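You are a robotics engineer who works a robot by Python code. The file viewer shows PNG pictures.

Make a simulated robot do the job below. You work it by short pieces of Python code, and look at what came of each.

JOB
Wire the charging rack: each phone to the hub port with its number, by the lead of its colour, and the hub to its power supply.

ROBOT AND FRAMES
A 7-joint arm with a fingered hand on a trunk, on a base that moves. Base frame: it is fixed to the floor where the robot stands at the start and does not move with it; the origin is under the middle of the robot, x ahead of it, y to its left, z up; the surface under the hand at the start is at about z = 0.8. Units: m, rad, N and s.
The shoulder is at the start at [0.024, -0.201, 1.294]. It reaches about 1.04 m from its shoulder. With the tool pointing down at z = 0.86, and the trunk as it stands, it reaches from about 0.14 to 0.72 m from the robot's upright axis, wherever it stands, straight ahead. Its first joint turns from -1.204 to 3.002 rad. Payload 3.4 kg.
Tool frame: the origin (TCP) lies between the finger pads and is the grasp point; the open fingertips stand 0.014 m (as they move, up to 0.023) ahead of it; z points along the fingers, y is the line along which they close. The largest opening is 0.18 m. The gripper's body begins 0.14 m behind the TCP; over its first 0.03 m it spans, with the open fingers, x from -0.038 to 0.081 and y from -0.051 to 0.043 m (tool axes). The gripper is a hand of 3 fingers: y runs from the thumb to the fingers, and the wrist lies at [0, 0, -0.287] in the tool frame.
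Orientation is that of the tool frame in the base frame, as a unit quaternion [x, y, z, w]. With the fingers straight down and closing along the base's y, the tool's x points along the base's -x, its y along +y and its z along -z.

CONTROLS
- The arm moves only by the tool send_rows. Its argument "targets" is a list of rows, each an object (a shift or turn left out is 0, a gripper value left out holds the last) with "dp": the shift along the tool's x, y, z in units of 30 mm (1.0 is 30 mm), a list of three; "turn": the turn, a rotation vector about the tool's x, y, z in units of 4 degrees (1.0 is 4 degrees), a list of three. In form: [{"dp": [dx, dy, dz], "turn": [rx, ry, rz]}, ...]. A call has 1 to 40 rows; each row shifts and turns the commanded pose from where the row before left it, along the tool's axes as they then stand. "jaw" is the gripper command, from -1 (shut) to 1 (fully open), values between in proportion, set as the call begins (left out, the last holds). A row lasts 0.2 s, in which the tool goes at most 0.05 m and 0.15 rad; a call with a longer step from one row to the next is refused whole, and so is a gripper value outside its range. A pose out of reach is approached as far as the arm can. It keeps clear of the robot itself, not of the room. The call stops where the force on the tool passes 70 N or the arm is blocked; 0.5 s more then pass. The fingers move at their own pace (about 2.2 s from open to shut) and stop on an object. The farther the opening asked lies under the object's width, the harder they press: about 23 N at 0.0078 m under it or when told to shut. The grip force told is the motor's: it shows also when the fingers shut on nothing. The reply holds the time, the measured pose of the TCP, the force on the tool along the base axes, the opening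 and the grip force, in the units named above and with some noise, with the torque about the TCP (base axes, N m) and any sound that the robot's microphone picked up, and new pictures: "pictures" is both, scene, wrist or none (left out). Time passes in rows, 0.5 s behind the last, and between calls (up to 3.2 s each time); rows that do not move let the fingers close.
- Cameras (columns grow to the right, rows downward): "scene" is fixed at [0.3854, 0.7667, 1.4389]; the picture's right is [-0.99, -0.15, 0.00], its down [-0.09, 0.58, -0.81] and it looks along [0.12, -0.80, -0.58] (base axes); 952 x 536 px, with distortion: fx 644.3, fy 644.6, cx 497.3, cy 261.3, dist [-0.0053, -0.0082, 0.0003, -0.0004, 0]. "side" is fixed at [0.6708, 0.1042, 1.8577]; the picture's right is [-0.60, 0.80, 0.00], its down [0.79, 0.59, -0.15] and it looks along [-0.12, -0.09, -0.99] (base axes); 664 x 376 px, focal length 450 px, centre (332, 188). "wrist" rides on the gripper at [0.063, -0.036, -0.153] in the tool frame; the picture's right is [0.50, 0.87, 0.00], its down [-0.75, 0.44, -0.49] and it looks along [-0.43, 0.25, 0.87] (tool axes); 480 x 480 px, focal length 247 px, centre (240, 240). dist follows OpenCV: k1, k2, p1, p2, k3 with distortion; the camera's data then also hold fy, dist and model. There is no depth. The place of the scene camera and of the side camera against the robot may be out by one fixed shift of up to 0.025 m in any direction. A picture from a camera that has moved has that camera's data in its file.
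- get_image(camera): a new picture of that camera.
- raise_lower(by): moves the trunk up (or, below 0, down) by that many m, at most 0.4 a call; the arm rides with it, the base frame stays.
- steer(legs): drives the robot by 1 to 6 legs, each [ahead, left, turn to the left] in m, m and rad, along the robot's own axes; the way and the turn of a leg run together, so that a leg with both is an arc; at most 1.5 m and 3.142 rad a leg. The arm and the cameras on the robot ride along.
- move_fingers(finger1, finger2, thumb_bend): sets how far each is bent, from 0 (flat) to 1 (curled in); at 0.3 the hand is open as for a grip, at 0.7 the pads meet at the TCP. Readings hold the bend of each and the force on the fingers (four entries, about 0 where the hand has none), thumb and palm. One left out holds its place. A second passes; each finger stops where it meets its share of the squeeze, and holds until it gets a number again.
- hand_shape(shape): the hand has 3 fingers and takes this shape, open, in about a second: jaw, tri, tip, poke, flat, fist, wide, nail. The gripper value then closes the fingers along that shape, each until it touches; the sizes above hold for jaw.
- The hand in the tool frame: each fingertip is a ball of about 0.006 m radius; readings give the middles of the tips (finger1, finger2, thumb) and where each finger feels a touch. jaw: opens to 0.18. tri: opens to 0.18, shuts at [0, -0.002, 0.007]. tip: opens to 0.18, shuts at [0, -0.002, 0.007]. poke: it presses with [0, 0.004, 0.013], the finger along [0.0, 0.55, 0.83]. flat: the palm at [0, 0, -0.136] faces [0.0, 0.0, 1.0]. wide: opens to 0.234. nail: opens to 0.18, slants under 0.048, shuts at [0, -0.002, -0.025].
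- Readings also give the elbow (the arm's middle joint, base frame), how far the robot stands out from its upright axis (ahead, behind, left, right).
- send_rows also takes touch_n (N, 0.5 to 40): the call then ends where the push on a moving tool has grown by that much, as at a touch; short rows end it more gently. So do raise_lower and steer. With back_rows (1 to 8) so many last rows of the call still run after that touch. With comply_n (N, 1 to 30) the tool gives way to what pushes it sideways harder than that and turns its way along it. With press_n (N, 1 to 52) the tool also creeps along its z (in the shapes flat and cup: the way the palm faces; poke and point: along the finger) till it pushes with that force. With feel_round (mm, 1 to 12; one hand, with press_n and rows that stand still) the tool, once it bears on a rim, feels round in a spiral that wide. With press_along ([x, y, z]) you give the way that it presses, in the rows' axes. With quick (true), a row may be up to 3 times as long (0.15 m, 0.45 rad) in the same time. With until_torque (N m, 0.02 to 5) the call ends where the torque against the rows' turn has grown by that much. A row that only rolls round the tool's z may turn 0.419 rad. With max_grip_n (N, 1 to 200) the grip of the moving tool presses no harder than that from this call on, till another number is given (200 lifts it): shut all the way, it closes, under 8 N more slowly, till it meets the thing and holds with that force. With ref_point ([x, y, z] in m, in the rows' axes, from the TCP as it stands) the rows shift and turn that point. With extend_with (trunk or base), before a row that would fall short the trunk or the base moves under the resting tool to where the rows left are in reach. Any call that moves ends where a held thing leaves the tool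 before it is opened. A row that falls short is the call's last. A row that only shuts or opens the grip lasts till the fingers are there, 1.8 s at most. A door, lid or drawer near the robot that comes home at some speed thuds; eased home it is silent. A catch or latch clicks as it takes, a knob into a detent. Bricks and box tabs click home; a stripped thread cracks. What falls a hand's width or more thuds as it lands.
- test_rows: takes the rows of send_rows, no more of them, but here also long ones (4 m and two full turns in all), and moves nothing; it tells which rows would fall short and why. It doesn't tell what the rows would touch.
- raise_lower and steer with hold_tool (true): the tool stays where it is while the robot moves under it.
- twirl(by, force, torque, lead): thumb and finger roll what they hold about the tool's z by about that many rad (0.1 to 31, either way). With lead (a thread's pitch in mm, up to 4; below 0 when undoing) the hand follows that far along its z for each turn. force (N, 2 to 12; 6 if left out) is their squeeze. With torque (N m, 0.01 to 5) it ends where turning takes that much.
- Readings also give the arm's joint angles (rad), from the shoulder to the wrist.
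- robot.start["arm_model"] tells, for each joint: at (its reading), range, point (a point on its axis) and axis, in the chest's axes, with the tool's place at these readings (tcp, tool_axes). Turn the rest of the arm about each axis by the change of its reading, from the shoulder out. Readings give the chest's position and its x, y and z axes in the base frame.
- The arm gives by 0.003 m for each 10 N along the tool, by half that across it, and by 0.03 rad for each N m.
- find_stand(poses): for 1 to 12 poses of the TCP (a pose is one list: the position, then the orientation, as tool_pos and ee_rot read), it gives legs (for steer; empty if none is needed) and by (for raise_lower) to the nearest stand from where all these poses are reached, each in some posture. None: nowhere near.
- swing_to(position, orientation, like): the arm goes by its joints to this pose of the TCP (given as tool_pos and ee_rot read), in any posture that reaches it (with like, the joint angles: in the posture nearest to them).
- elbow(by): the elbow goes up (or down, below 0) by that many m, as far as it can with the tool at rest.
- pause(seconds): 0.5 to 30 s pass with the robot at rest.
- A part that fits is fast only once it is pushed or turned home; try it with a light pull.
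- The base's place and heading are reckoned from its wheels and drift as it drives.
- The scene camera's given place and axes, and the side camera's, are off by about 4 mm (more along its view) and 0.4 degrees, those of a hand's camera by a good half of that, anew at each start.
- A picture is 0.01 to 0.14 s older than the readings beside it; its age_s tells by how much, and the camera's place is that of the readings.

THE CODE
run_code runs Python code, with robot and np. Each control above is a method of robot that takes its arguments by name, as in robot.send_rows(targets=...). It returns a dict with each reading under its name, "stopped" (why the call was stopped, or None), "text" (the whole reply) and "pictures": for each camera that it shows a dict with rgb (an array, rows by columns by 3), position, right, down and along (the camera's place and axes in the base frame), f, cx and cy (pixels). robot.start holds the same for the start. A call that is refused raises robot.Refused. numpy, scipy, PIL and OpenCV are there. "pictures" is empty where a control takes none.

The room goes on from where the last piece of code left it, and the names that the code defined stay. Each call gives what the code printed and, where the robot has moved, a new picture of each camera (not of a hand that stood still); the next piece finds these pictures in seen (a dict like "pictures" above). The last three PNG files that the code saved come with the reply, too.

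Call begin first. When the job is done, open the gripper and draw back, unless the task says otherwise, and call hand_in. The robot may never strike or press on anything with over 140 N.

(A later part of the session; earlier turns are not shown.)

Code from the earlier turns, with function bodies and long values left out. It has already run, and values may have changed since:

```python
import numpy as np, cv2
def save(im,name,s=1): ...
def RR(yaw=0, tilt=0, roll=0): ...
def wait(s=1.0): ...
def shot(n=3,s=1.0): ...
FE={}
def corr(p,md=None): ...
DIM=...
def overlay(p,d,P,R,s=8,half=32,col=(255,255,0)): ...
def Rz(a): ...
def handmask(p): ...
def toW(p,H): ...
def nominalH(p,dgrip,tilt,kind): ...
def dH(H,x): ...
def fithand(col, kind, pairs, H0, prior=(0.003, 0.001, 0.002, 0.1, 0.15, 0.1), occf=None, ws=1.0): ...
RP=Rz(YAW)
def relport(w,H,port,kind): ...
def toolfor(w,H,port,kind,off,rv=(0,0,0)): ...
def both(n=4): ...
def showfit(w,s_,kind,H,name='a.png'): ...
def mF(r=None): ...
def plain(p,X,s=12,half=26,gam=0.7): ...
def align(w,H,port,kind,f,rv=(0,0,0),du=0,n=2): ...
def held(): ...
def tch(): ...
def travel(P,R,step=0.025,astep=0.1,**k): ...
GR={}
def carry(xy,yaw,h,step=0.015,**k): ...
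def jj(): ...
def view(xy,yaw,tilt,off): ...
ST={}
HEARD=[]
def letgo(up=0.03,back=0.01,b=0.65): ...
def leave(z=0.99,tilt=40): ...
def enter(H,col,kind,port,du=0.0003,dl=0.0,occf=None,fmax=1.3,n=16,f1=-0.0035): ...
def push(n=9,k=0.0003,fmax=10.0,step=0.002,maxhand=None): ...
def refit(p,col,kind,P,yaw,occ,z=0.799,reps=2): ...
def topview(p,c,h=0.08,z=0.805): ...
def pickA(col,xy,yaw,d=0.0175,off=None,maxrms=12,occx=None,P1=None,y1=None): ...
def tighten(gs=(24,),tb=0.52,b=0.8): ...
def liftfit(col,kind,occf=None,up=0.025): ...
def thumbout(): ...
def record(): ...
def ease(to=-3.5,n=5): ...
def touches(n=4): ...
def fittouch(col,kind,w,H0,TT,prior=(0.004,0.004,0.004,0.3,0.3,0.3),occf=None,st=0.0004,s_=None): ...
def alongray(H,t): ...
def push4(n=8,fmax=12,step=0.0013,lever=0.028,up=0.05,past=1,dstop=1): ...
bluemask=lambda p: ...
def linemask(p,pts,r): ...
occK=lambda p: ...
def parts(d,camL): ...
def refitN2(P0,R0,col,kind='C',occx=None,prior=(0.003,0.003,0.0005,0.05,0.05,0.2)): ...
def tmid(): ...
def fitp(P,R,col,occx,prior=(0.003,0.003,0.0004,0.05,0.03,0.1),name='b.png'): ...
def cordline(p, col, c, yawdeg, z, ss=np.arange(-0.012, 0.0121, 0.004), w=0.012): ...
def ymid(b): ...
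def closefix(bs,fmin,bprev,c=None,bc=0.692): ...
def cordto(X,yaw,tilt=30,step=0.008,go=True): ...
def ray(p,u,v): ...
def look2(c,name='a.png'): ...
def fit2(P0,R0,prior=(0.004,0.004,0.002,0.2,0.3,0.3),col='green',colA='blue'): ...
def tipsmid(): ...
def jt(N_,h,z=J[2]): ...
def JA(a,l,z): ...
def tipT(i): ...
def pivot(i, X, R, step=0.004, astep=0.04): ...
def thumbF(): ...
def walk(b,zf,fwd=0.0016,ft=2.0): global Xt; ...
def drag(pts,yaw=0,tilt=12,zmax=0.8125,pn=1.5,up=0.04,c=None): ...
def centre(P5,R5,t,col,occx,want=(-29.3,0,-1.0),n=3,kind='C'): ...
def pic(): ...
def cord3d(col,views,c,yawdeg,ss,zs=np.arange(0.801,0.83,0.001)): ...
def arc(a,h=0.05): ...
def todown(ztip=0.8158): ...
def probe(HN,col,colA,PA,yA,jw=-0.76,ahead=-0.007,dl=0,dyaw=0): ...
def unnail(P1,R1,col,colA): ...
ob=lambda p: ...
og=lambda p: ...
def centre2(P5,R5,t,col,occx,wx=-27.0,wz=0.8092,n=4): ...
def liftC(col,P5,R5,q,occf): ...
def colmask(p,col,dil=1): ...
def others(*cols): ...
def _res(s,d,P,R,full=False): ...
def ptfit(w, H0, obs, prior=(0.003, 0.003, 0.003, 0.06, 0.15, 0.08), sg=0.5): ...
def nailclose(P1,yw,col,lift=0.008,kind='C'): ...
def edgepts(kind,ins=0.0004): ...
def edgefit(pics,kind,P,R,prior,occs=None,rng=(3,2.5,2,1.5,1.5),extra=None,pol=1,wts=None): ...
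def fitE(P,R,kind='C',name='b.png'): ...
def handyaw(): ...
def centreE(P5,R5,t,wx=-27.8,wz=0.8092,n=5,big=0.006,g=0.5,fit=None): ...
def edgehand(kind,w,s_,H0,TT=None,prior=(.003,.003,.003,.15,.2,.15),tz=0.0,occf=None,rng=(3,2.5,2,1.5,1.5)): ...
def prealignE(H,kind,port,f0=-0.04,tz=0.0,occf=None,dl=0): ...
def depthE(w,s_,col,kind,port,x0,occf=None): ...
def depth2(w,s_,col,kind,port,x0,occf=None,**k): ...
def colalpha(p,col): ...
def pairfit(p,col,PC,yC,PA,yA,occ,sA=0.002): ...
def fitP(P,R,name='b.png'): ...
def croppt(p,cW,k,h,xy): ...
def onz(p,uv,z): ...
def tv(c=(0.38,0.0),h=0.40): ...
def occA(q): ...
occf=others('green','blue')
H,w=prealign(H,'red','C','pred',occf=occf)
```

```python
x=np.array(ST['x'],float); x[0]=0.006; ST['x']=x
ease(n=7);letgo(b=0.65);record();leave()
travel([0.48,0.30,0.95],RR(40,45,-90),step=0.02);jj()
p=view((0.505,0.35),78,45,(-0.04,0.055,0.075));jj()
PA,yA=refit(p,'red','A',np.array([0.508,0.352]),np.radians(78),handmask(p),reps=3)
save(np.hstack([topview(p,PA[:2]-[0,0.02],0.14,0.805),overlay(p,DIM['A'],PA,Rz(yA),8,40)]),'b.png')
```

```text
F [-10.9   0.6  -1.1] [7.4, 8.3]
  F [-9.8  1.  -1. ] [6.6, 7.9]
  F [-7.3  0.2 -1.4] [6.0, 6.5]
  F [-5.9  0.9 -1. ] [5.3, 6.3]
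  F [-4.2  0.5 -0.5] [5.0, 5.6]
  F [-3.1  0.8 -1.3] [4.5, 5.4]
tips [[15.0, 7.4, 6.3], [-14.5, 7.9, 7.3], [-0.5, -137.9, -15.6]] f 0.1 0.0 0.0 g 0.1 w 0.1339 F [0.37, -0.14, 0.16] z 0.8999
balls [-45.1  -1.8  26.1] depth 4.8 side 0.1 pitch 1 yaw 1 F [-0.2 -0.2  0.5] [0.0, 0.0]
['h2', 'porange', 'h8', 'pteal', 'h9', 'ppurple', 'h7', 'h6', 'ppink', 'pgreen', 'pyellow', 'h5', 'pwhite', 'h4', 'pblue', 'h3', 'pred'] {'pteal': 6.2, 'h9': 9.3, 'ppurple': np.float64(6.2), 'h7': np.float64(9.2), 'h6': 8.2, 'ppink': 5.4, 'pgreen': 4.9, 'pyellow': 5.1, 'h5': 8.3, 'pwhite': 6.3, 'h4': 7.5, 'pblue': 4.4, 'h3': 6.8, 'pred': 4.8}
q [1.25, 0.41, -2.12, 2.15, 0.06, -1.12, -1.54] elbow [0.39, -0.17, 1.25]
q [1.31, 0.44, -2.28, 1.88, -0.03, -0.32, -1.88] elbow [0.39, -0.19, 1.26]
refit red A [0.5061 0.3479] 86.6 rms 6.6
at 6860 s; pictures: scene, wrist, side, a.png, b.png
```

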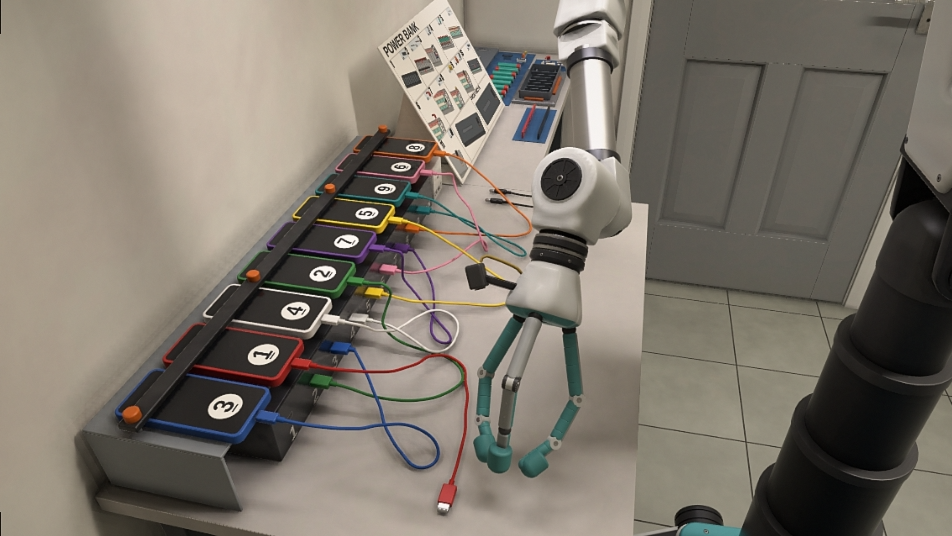

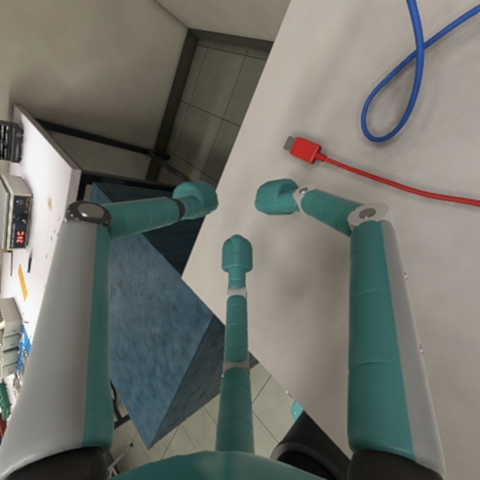

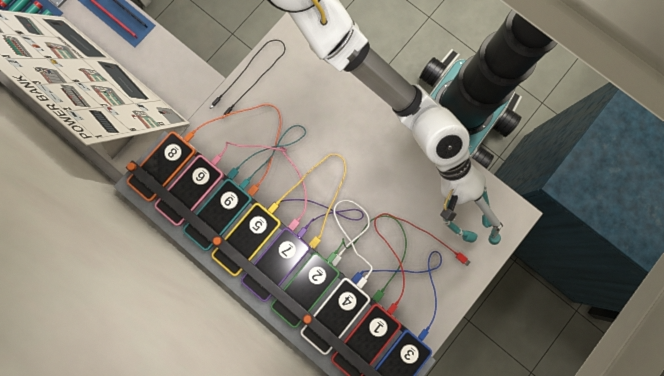

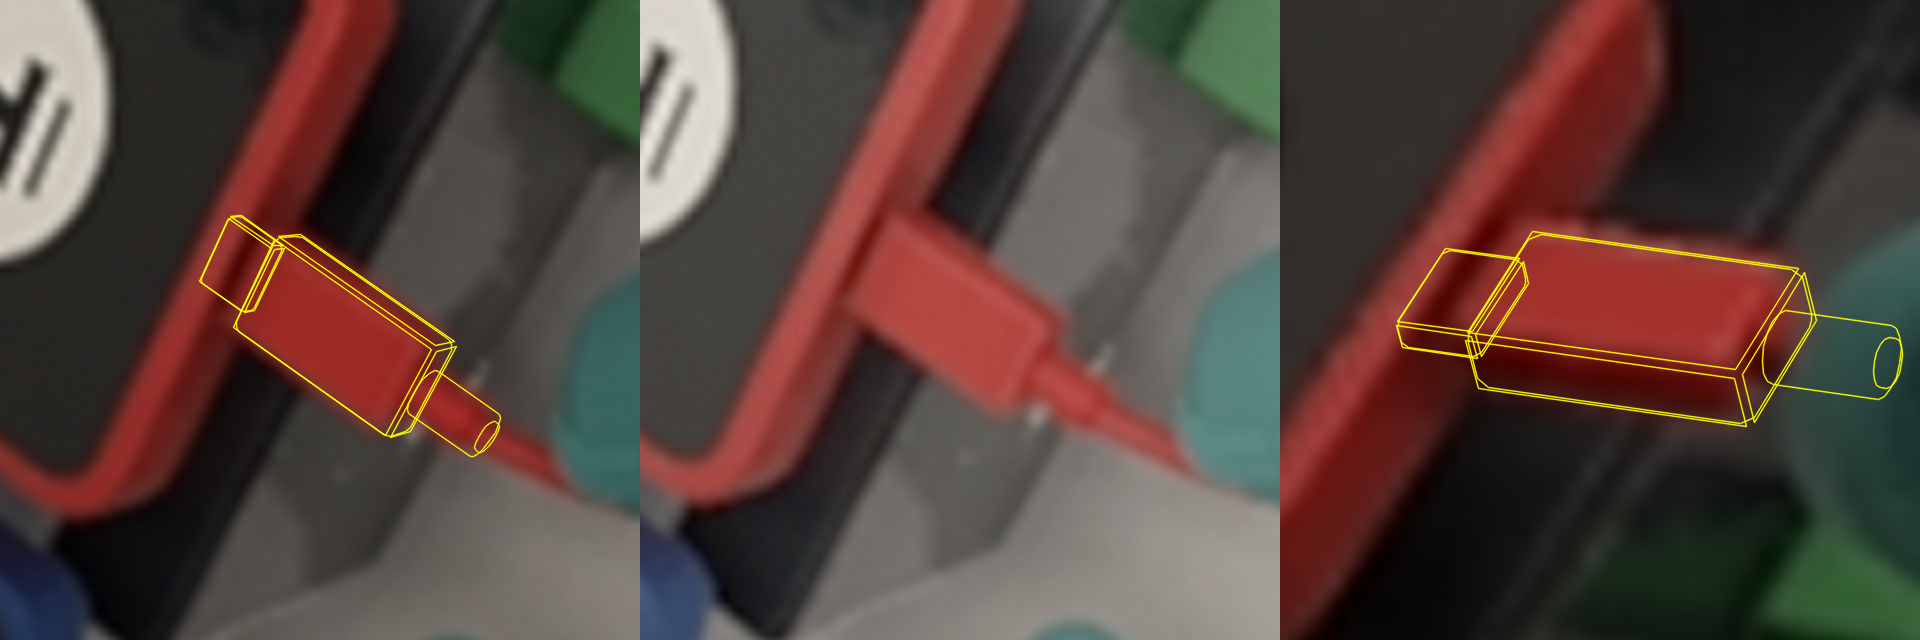

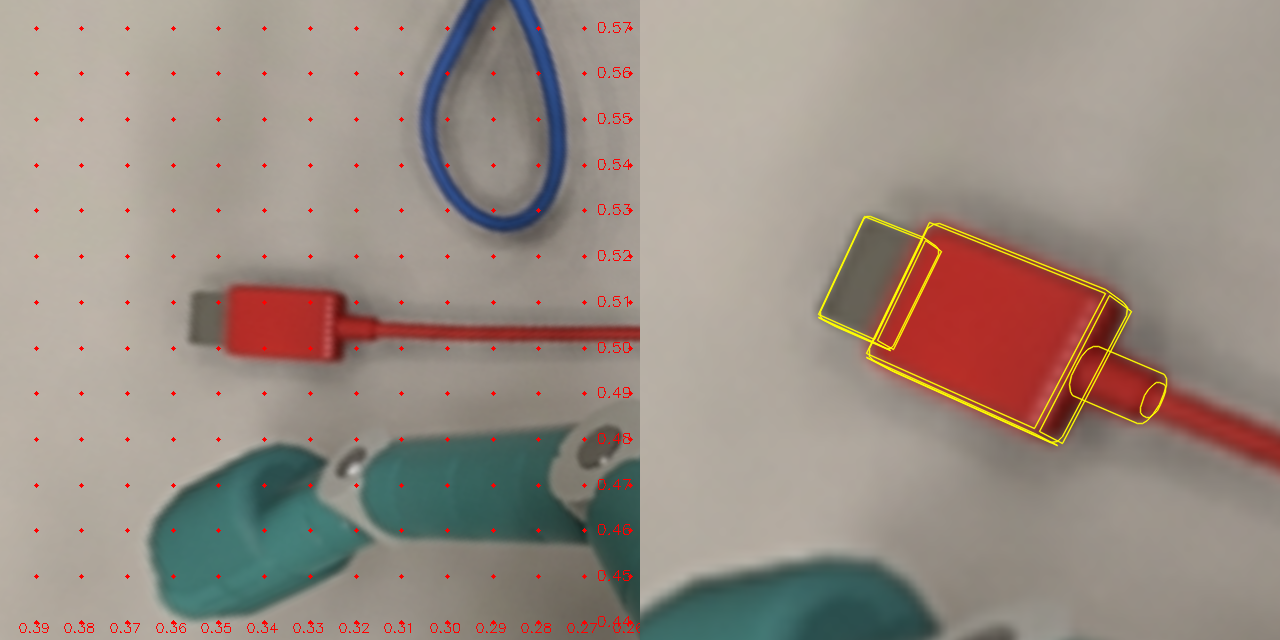

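```python
p=view(PA[:2],np.degrees(yA),45,(-0.04,0.05,0.06))
PA,yA=refit(p,'red','A',PA,yA,handmask(p),reps=3)
pickA('red',None,None,P1=PA,y1=yA,d=0.017)
w,s_=both();H0=dH(nominalH(w,GR['d'],45,'A'),np.array([0,0.001,0.001,0,0,0]))
H=fittouch('red','A',w,H0,touches(3),s_=s_,prior=(0.003,0.002,0.002,0.12,0.15,0.15),st=0.001);showfit(w,s_,'A',H);P,R=toW(w,H);print(P,R.as_euler('ZYX',degrees=True));jj()
```

```text
refit red A [0.5055 0.3484] 86.3 rms 6.3
refit red A [0.5053 0.3467] 86.4 rms 8.6
recheck [-2.3 -3.5  0. ] 0.1
down True [0.8078 0.807  0.8272]
seat F [ 0.2 -0.4  1.5] tip z [0.8068 0.8067] [1.2, 0.5]
tips [[13.2, 5.2, 5.4], [-10.3, 5.6, 5.4], [-0.1, -44.7, 7.3]] f 3.9 3.7 0.0 g 3.4 w 0.0368 F [0.22, 0.16, 0.2] z 0.8181
   touch [[9.0, 5.1, 6.2], [-7.3, 5.0, 4.6]] below centre [ 0.5 -1. ] tip z [0.8104 0.8103]
no rack features
d [ 1.3 -1.7 -0.7] [-2.7 -3.5 -1.1] +- [0.15 0.17 0.25] [2.  0.8 0.5] rms 10.00 touch [[-15.2, -7.4, 4.1], [-15.9, 8.3, 5.3]]
[0.5099 0.3475 0.8068] [85.535  -3.4563 -2.3202]
q [1.27, 0.31, -2.3, 1.47, 0.0, 0.08, -1.96] elbow [0.4, -0.14, 1.25]
at 6879 s; pictures: scene, wrist, side, a.png
```

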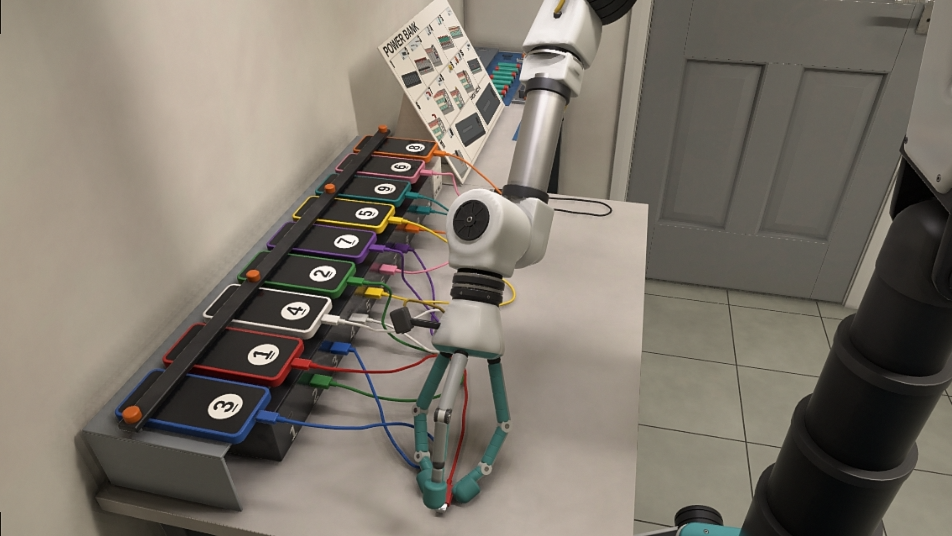

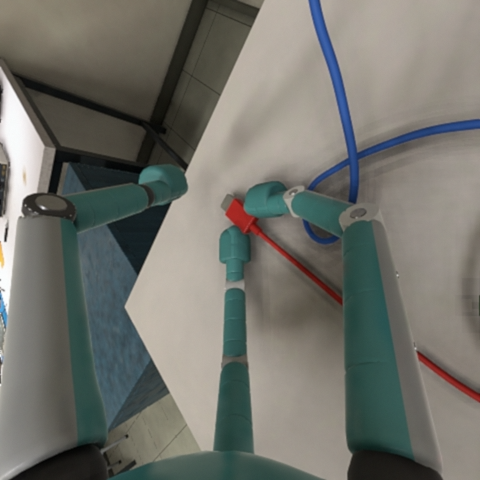

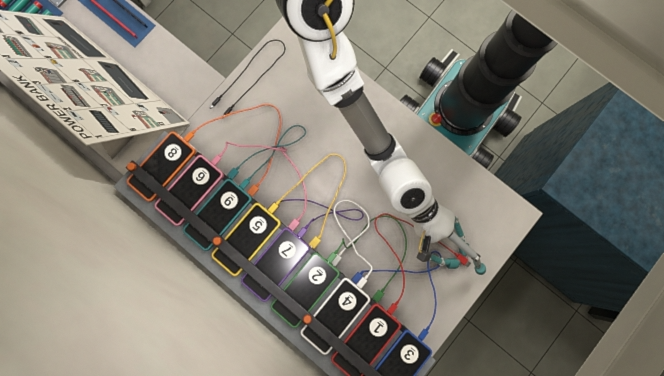

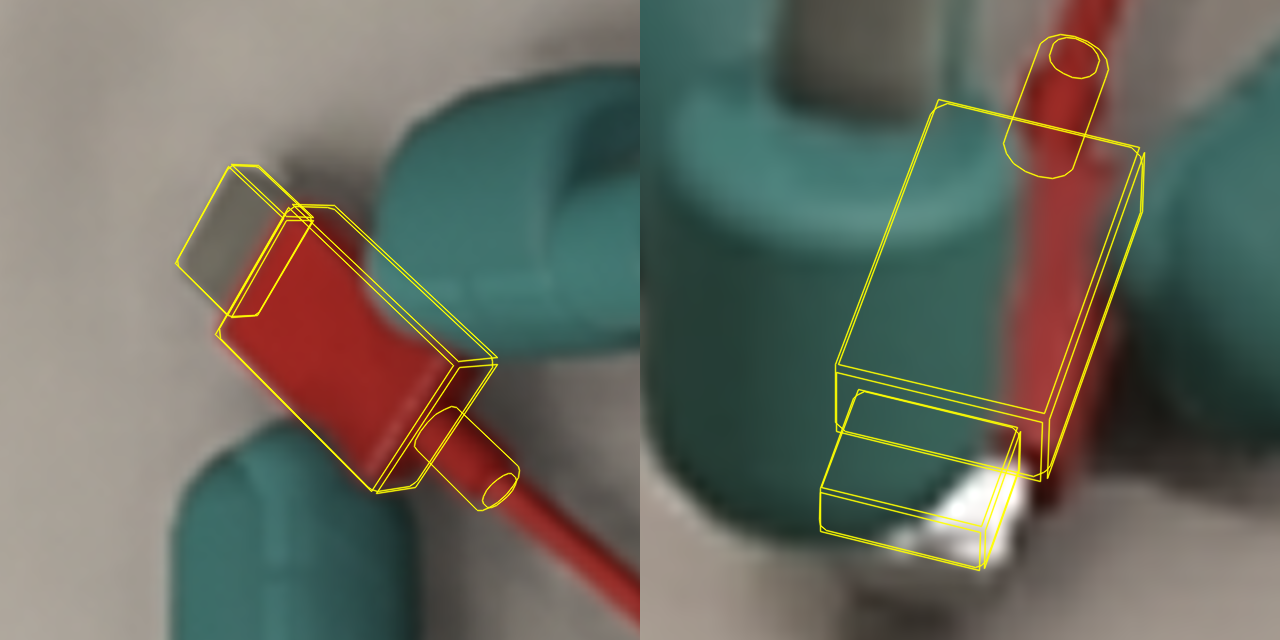

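```python
tighten(gs=(15,));tch()
H=liftfit('red','A',occf=others('blue'));jj()
```

```text
tips [[13.5, 3.3, 5.5], [-11.3, 3.1, 5.6], [-0.1, -51.6, 8.5]] f 5.8 5.8 0.0 g 6.1 w 0.0415 F [-0.18, 0.02, 0.05] z 0.818
   touch [[8.7, 3.2, 5.5], [-6.9, 2.9, 5.3]] below centre [-0.1 -0.3] tip z [0.8117 0.8119]
tips [[12.9, 1.1, 5.3], [-11.3, 0.0, 5.2], [-0.1, -51.6, 8.5]] f 8.9 8.9 0.0 g 8.5 w 0.0393 F [-0.3, -0.34, -0.19] z 0.818
   touch [[9.1, 0.8, 5.5], [-7.1, -0.2, 4.8]] below centre [-0.1 -0.4] tip z [0.8134 0.8144]
no rack features
in hand: d(f,l,u) mm [ 1.7 -1.8  1.6] roll,pitch,yaw [-0.3 -5.3 -2.8] +- [0.16 0.17 0.25] [2.1 0.8 0.5] rms 10.7
q [1.34, 0.32, -2.32, 1.54, -0.0, 0.06, -1.92] elbow [0.4, -0.14, 1.26]
at 6889 s; pictures: scene, wrist, side, a.png
```

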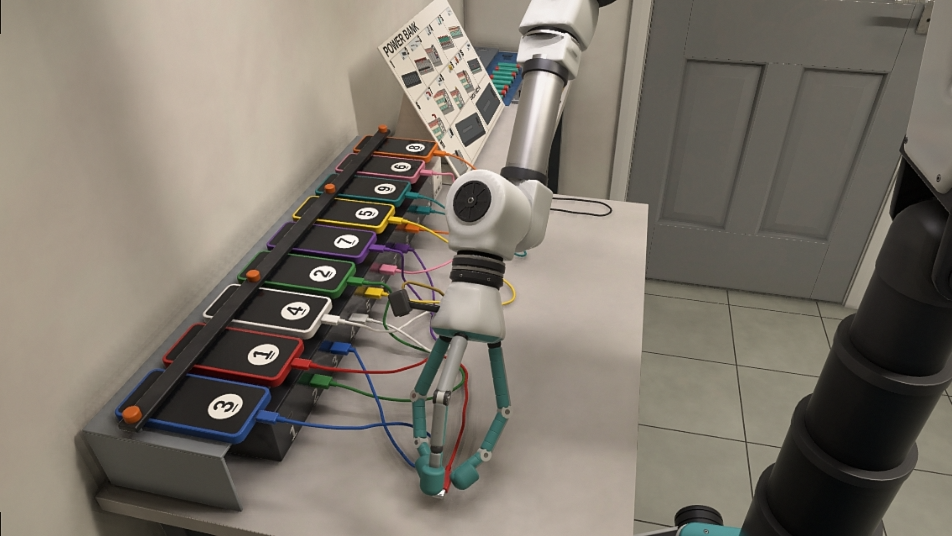

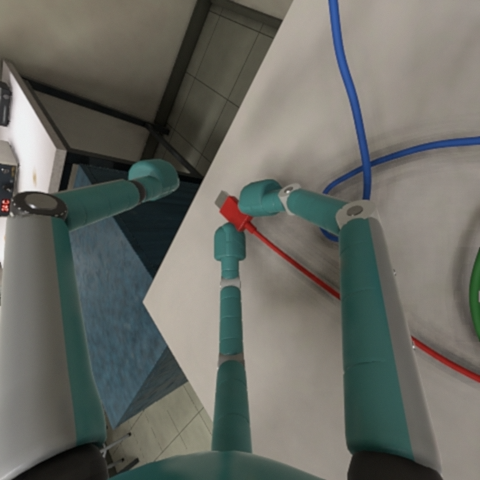

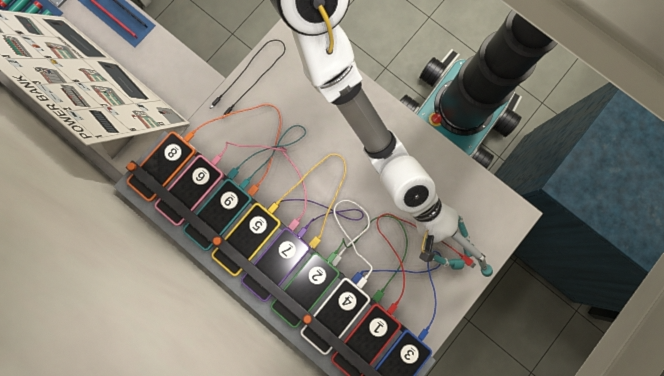

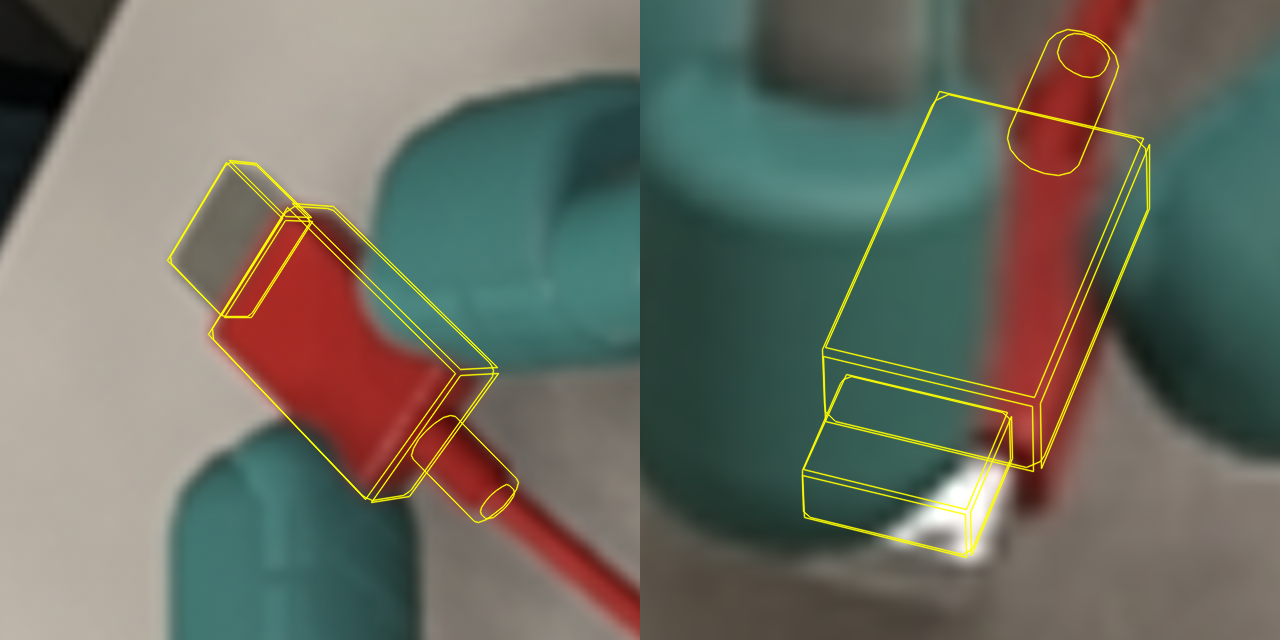

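```python
thumbout();ims=[]
carry((0.49,0.33),60,0.05,step=0.008);jj()
carry((0.48,0.31),30,0.065,step=0.008);ims.append(tv((0.52,0.22)))
carry((0.51,0.29),-3,0.07,step=0.008);ims.append(tv((0.52,0.22)))
w,s_=both();oc=others('blue','green');H=fithand('red','A',[(w,s_)],H,occf=oc,prior=(0.002,0.001,0.002,0.1,0.1,0.1));showfit(w,s_,'A',H);relport(w,H,'h1','A');tch();jj()
save(np.hstack(ims),'b.png')
```

```text
at [0.49 0.33] 60 0.05 F [0.2, -0.2, 0.3] ff [8.9, 8.9]
q [1.2, 0.41, -2.19, 1.85, -0.05, -0.59, -1.71] elbow [0.38, -0.17, 1.23]
at [0.48 0.31] 30 0.065 F [0.0, 0.1, -0.9] ff [9.0, 8.8]
at [0.51 0.29] -3 0.07 F [-0.7, -0.2, -0.2] ff [8.9, 9.0]
no rack features
in hand: d(f,l,u) mm [ 2.3  1.3 -2.5] roll,pitch,yaw [-0.5  0.9  1.6] +- [0.14 0.22 0.28] [1.9 0.8 0.6] rms 10.4
nose to h1 (f,l,u) mm [-172.2    -9.81   36.43] roll,pitch,yaw [-0.8 -4.3 -1. ]
   touch [[8.8, 1.1, 5.1], [-7.1, -0.1, 5.3]] below centre [-0.1  0. ] tip z [0.878  0.8789]
q [0.86, 0.12, -1.88, 1.8, 0.05, -1.71, -1.22] elbow [0.33, -0.06, 1.12]
at 6902 s; pictures: scene, wrist, side, a.png, b.png
```

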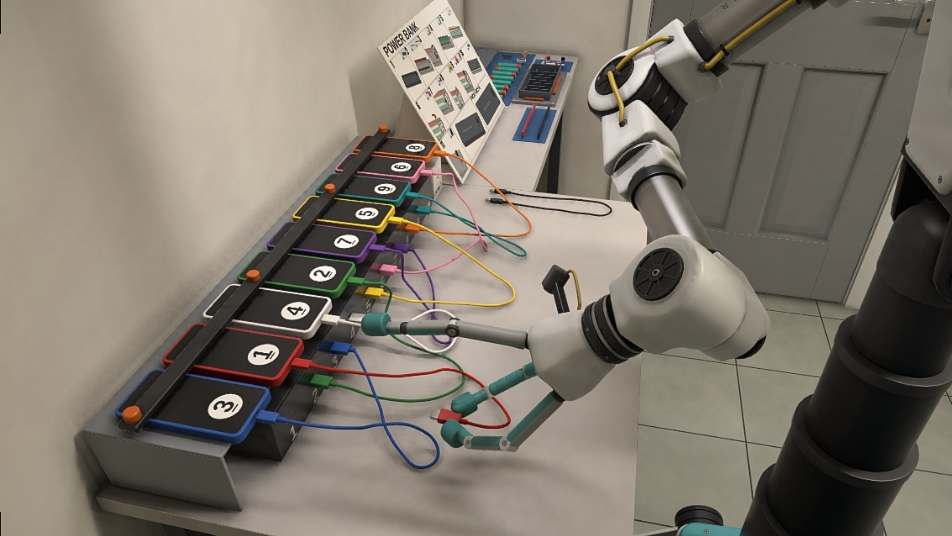

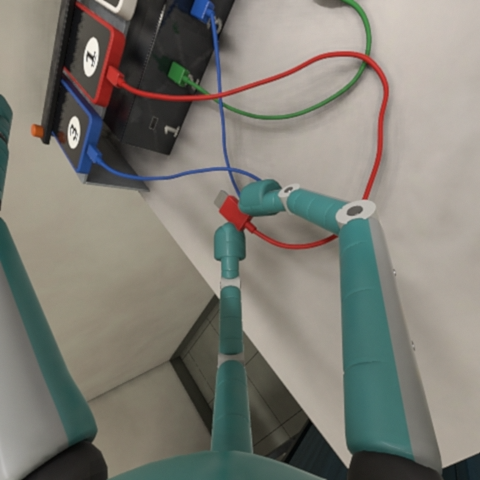

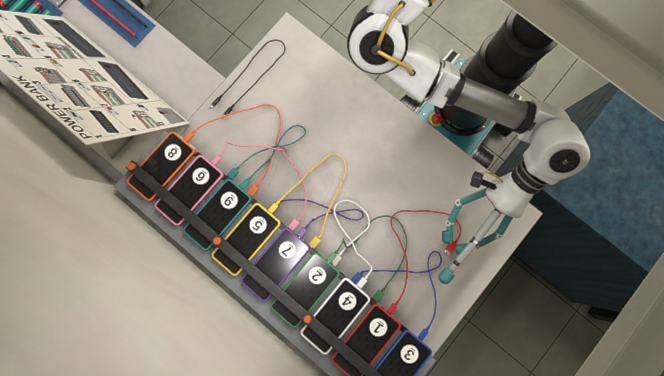

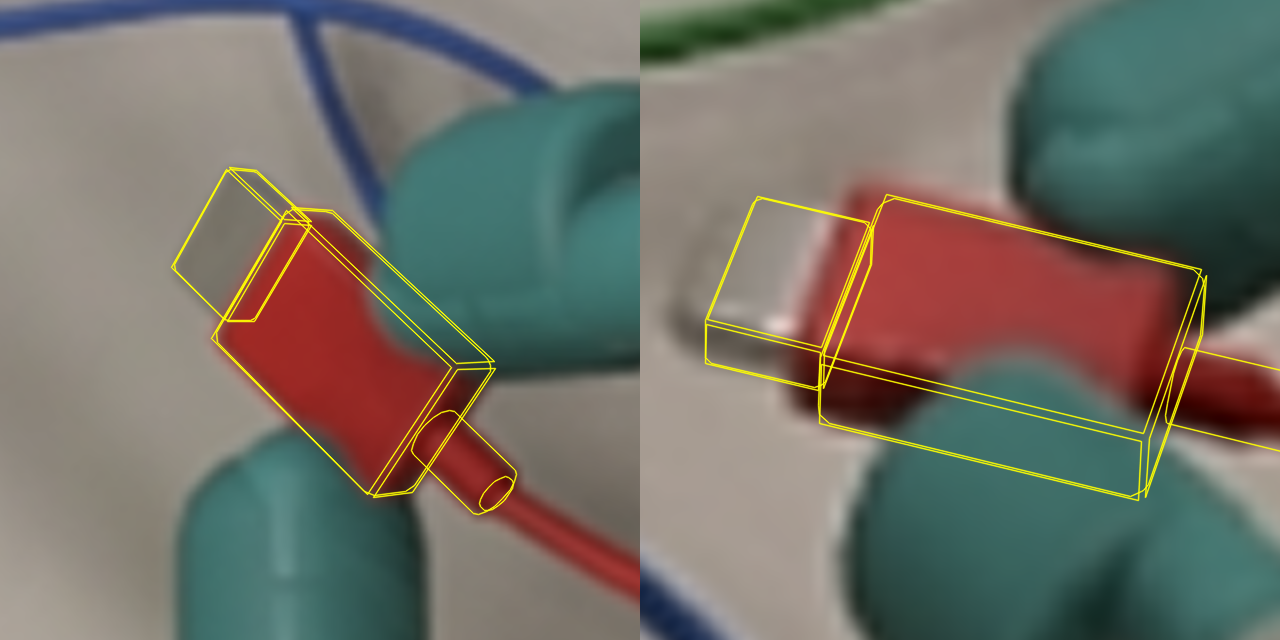

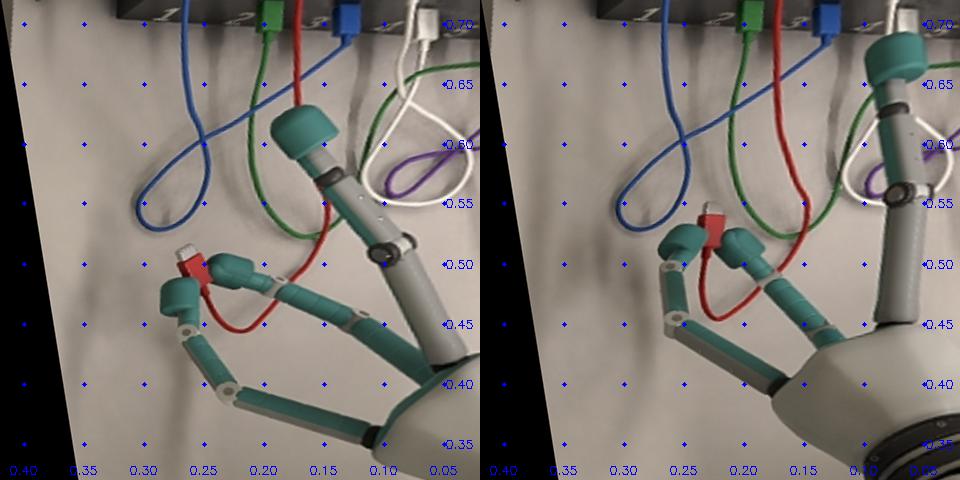

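```python
ST['F0']=mF(wait(0.6))
for o in ([-0.11,-0.008,0.032],[-0.07,-0.008,0.024]):
    w=corr(shot(1,0.5));r=travel(*toolfor(w,H,'h1','A',o),step=0.008,astep=0.05);held();print(o,(mF(wait(0.5))-ST['F0']).round(1))
w,s_=both();H=fithand('red','A',[(w,s_)],H,occf=oc,prior=(0.002,0.001,0.002,0.1,0.1,0.1));showfit(w,s_,'A',H);relport(w,H,'h1','A');jj()
```

```text
[-0.11, -0.008, 0.032] [-0.3 -0.1  0.1]
[-0.07, -0.008, 0.024] [-0.1  0.2 -0.6]
reg ['h1', 'Lblue', 'Lred'] shift mm [ 0.2 -0.8  0.5] res px 0.07
in hand: d(f,l,u) mm [-0.5 -0.1  0.3] roll,pitch,yaw [ 0.3 -1.8 -0.9] +- [0.14 0.18 0.24] [1.9 0.7 0.5] rms 9.0
nose to h1 (f,l,u) mm [-69.86  -6.73  25.38] roll,pitch,yaw [ 0.4 -1.8 -1. ]
q [0.95, 0.13, -1.77, 1.61, 0.2, -1.45, -1.35] elbow [0.35, -0.06, 1.14]
at 6909 s; pictures: scene, wrist, side, a.png
```

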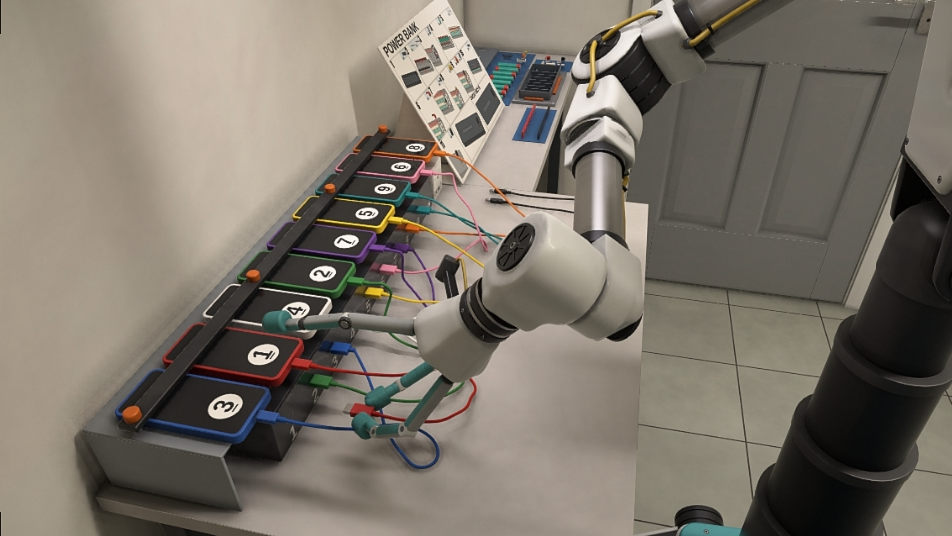

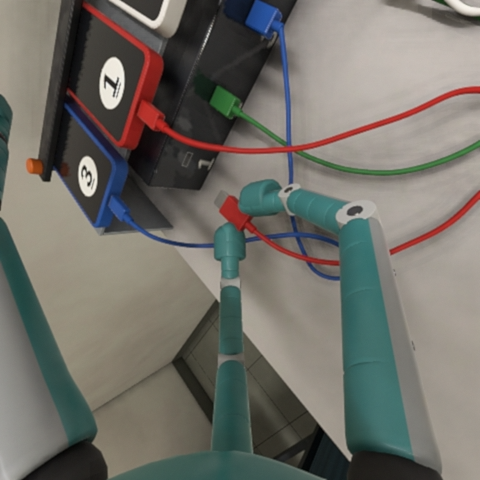

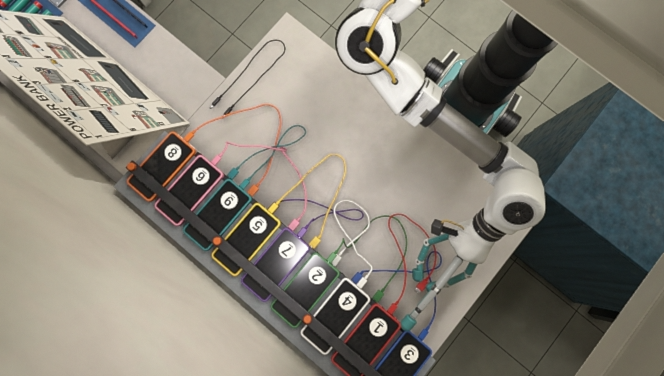

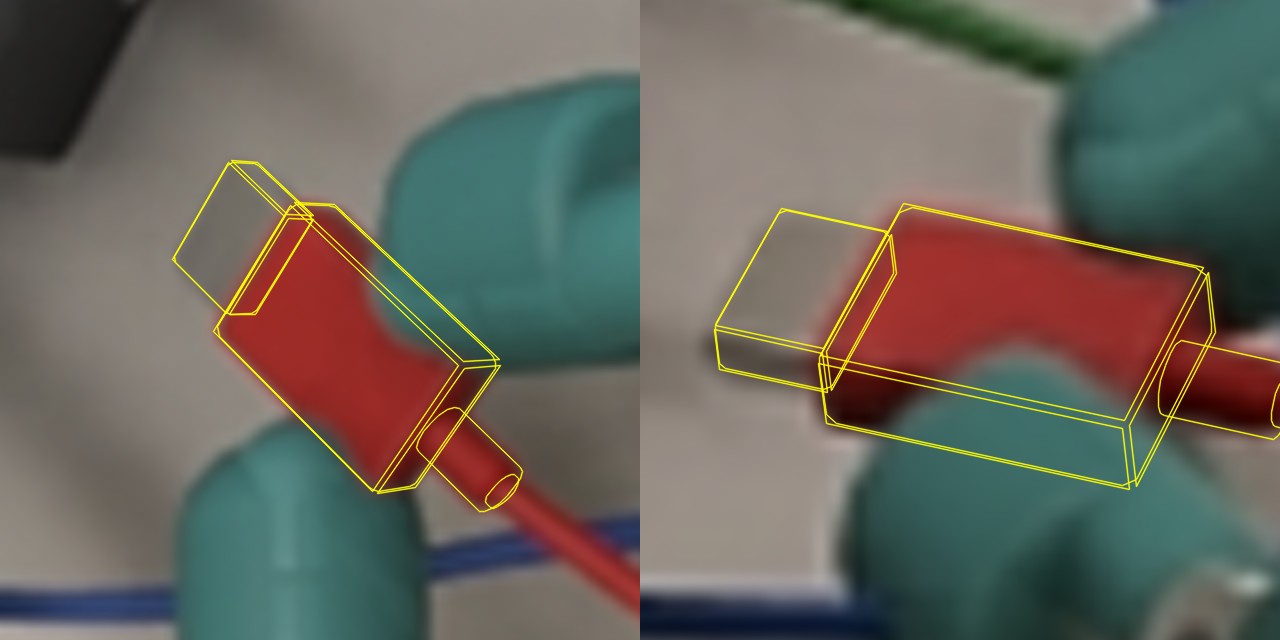

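```python
for o in ([-0.05,-0.008,0.016],[-0.036,-0.004,0.006],[-0.022,0.0,0.001]):
    w=corr(shot(1,0.5));r=travel(*toolfor(w,H,'h1','A',o),step=0.006,astep=0.05);held();F=mF(wait(0.5))-ST['F0'];print(o,F.round(1))
    if np.linalg.norm(F)>2.5: break
w,s_=both();H2=fithand('red','A',[(w,s_)],H,occf=oc,prior=(0.001,0.001,0.001,0.05,0.05,0.05));showfit(w,s_,'A',H);relport(w,H,'h1','A');relport(w,H2,'h1','A')
```

```text
[-0.05, -0.008, 0.016] [-0.3  0.3 -0.1]
[-0.036, -0.004, 0.006] [-0.4 -0.2 -0.4]
[-0.022, 0.0, 0.001] [-0.1  0.1 -0.1]
reg ['h1', 'Lblue', 'Lred'] shift mm [ 1.3 -0.5 -0.3] res px 0.11
in hand: d(f,l,u) mm [-0.3 -0.2  0.6] roll,pitch,yaw [-0.1 -0.9 -0.5] +- [0.14 0.19 0.25] [1.9 0.8 0.6] rms 9.5
nose to h1 (f,l,u) mm [-23.02   0.91   1.14] roll,pitch,yaw [-0.2 -0.1 -0.3]
nose to h1 (f,l,u) mm [-23.3    0.6    1.88] roll,pitch,yaw [-0.3 -0.9 -0.8]
at 6917 s; pictures: scene, wrist, side, a.png
```

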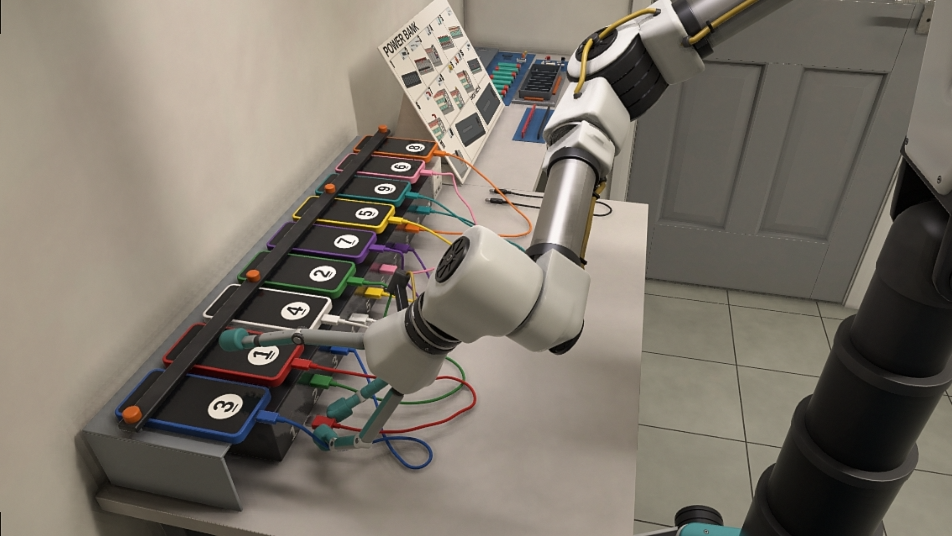

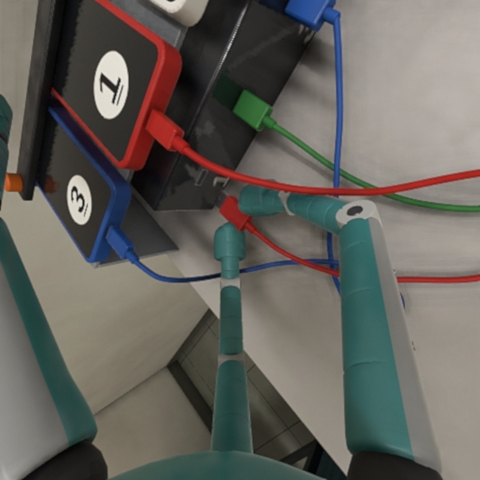

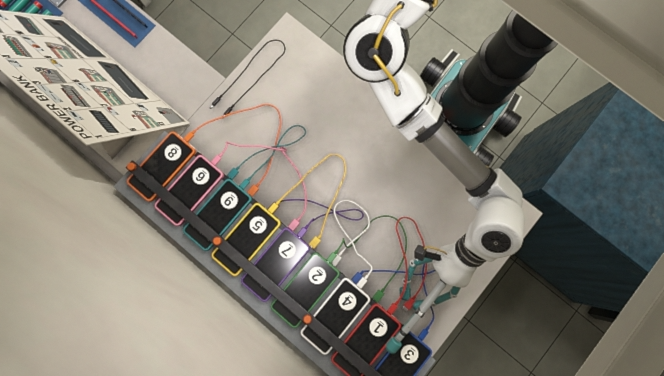

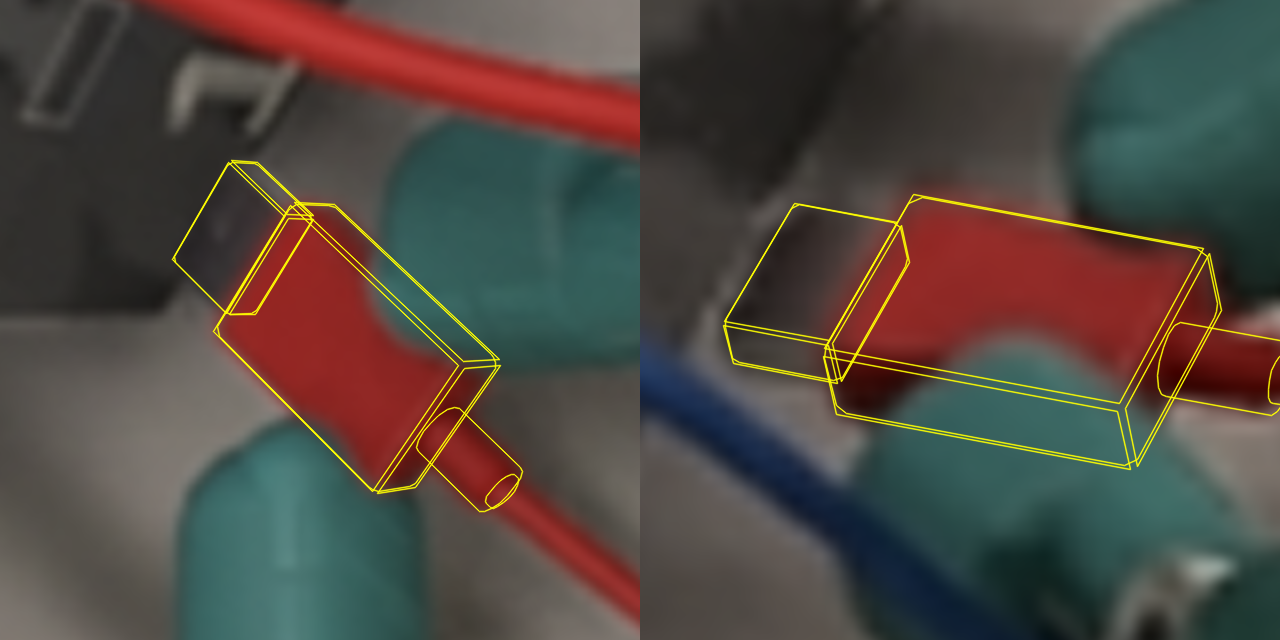

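```python
H=H2
w=align(w,H,'h1','A',-0.012)
r=enter(H,'red','A','h1',du=0.0005,occf=oc)
```

```text
aligned [-11.85   0.11  -0.14]
aligned [-3.58 -0.09  1.27]
   [-3.   0.1  0.2] [ 0.   0.2 -0.1]
   [-1.6  0.4 -0.1] [0.3 0.1 0.7]
   [-1.   0.6  0.9] [ 0.6  0.1 -0. ]
   [-0.3 -0.1  0.9] [-0.9 -0.   0.2]
   [ 1.1 -0.4  0.1] [-1.7  0.2  0.3]
hand [ 1.1 -0.5  0.1] depth 1.0 side -1.2 pitch -1 yaw -1 rms 17 F [-1.9  0.7  0.5] ff [9.2, 9.6]
at 6933 s; pictures: scene, wrist, side, a.png
```

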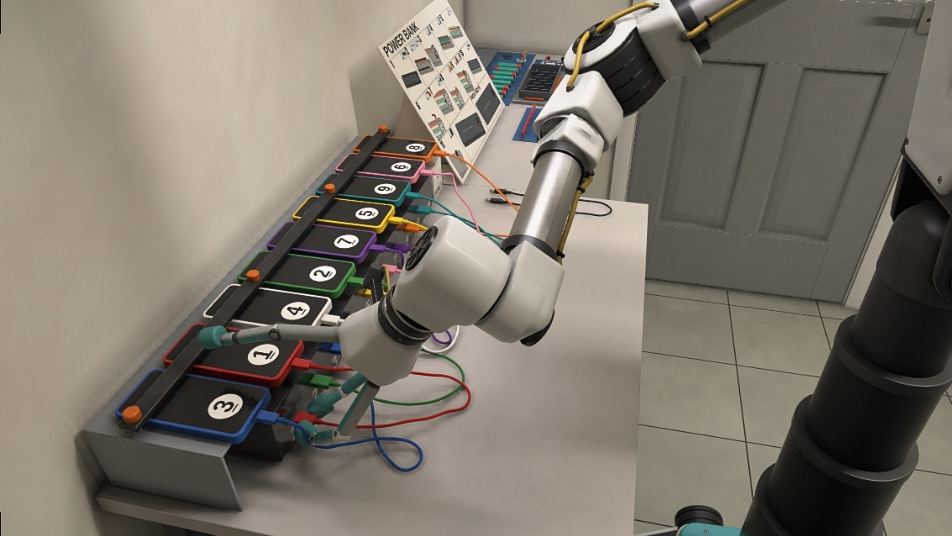

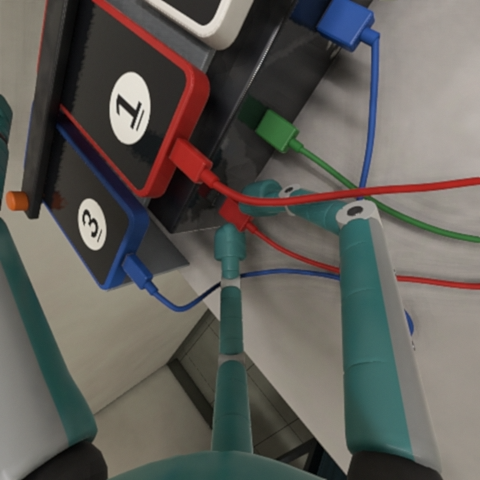

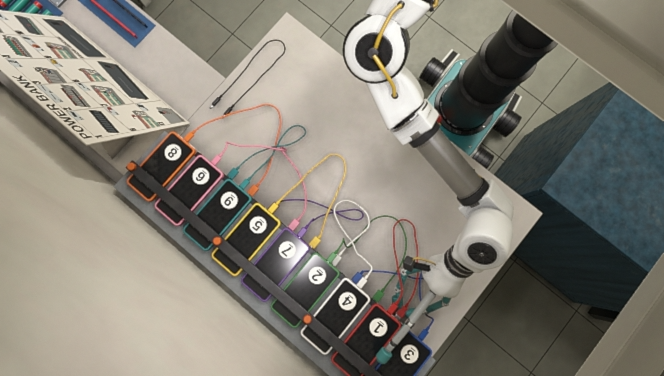

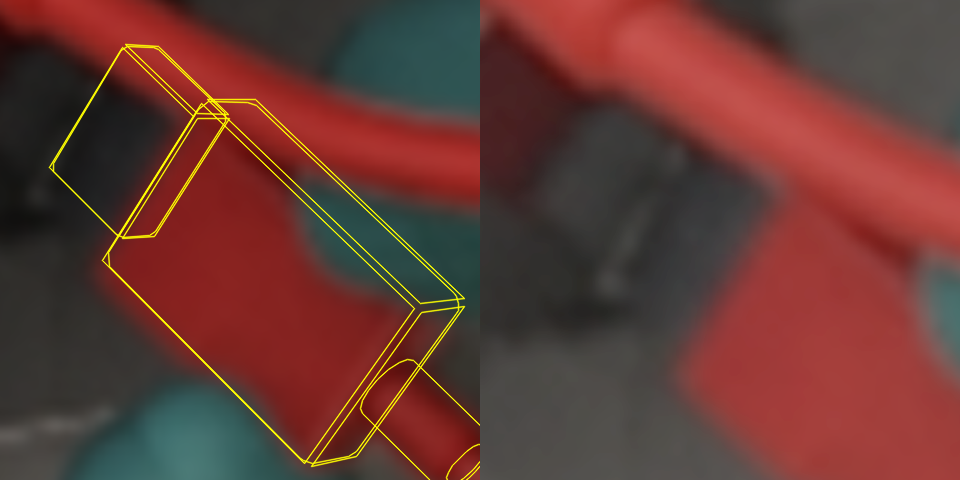

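```python
push(n=5,k=0.0003,fmax=5,step=0.0017)
w,s_=both();c=FE['h1']+RP.apply([-0.008,0,0]);save(np.hstack([plain(w,c,16,20),plain(s_,c,16,20)]),'b.png')
```

```text
hand [ 2.  -0.3  1.2] depth 1.9 side -1.7 pitch 3 yaw -1 rms 17 F [-2.6  0.1  0.4] ff [9.5, 9.7]  
hand [ 3.1 -0.5  2.6] depth 2.2 side -1.9 pitch 4 yaw -2 rms 18 F [-3.5 -0.1  0.7] ff [9.6, 9.9]  
hand [3.8 0.1 1.8] depth 2.1 side -2.0 pitch 4 yaw -2 rms 17 F [-4.9 -0.3  1. ] ff [10.3, 9.9]  
hand [5.3 0.  2.2] depth 3.0 side -2.0 pitch 4 yaw -2 rms 17 F [-6.8 -0.4  1.2] ff [10.5, 9.9]  
reg ['Lblue', 'Lred'] shift mm [0.2 0.3 1.1] res px 0.01
at 6939 s; pictures: scene, wrist, side, a.png, b.png
```

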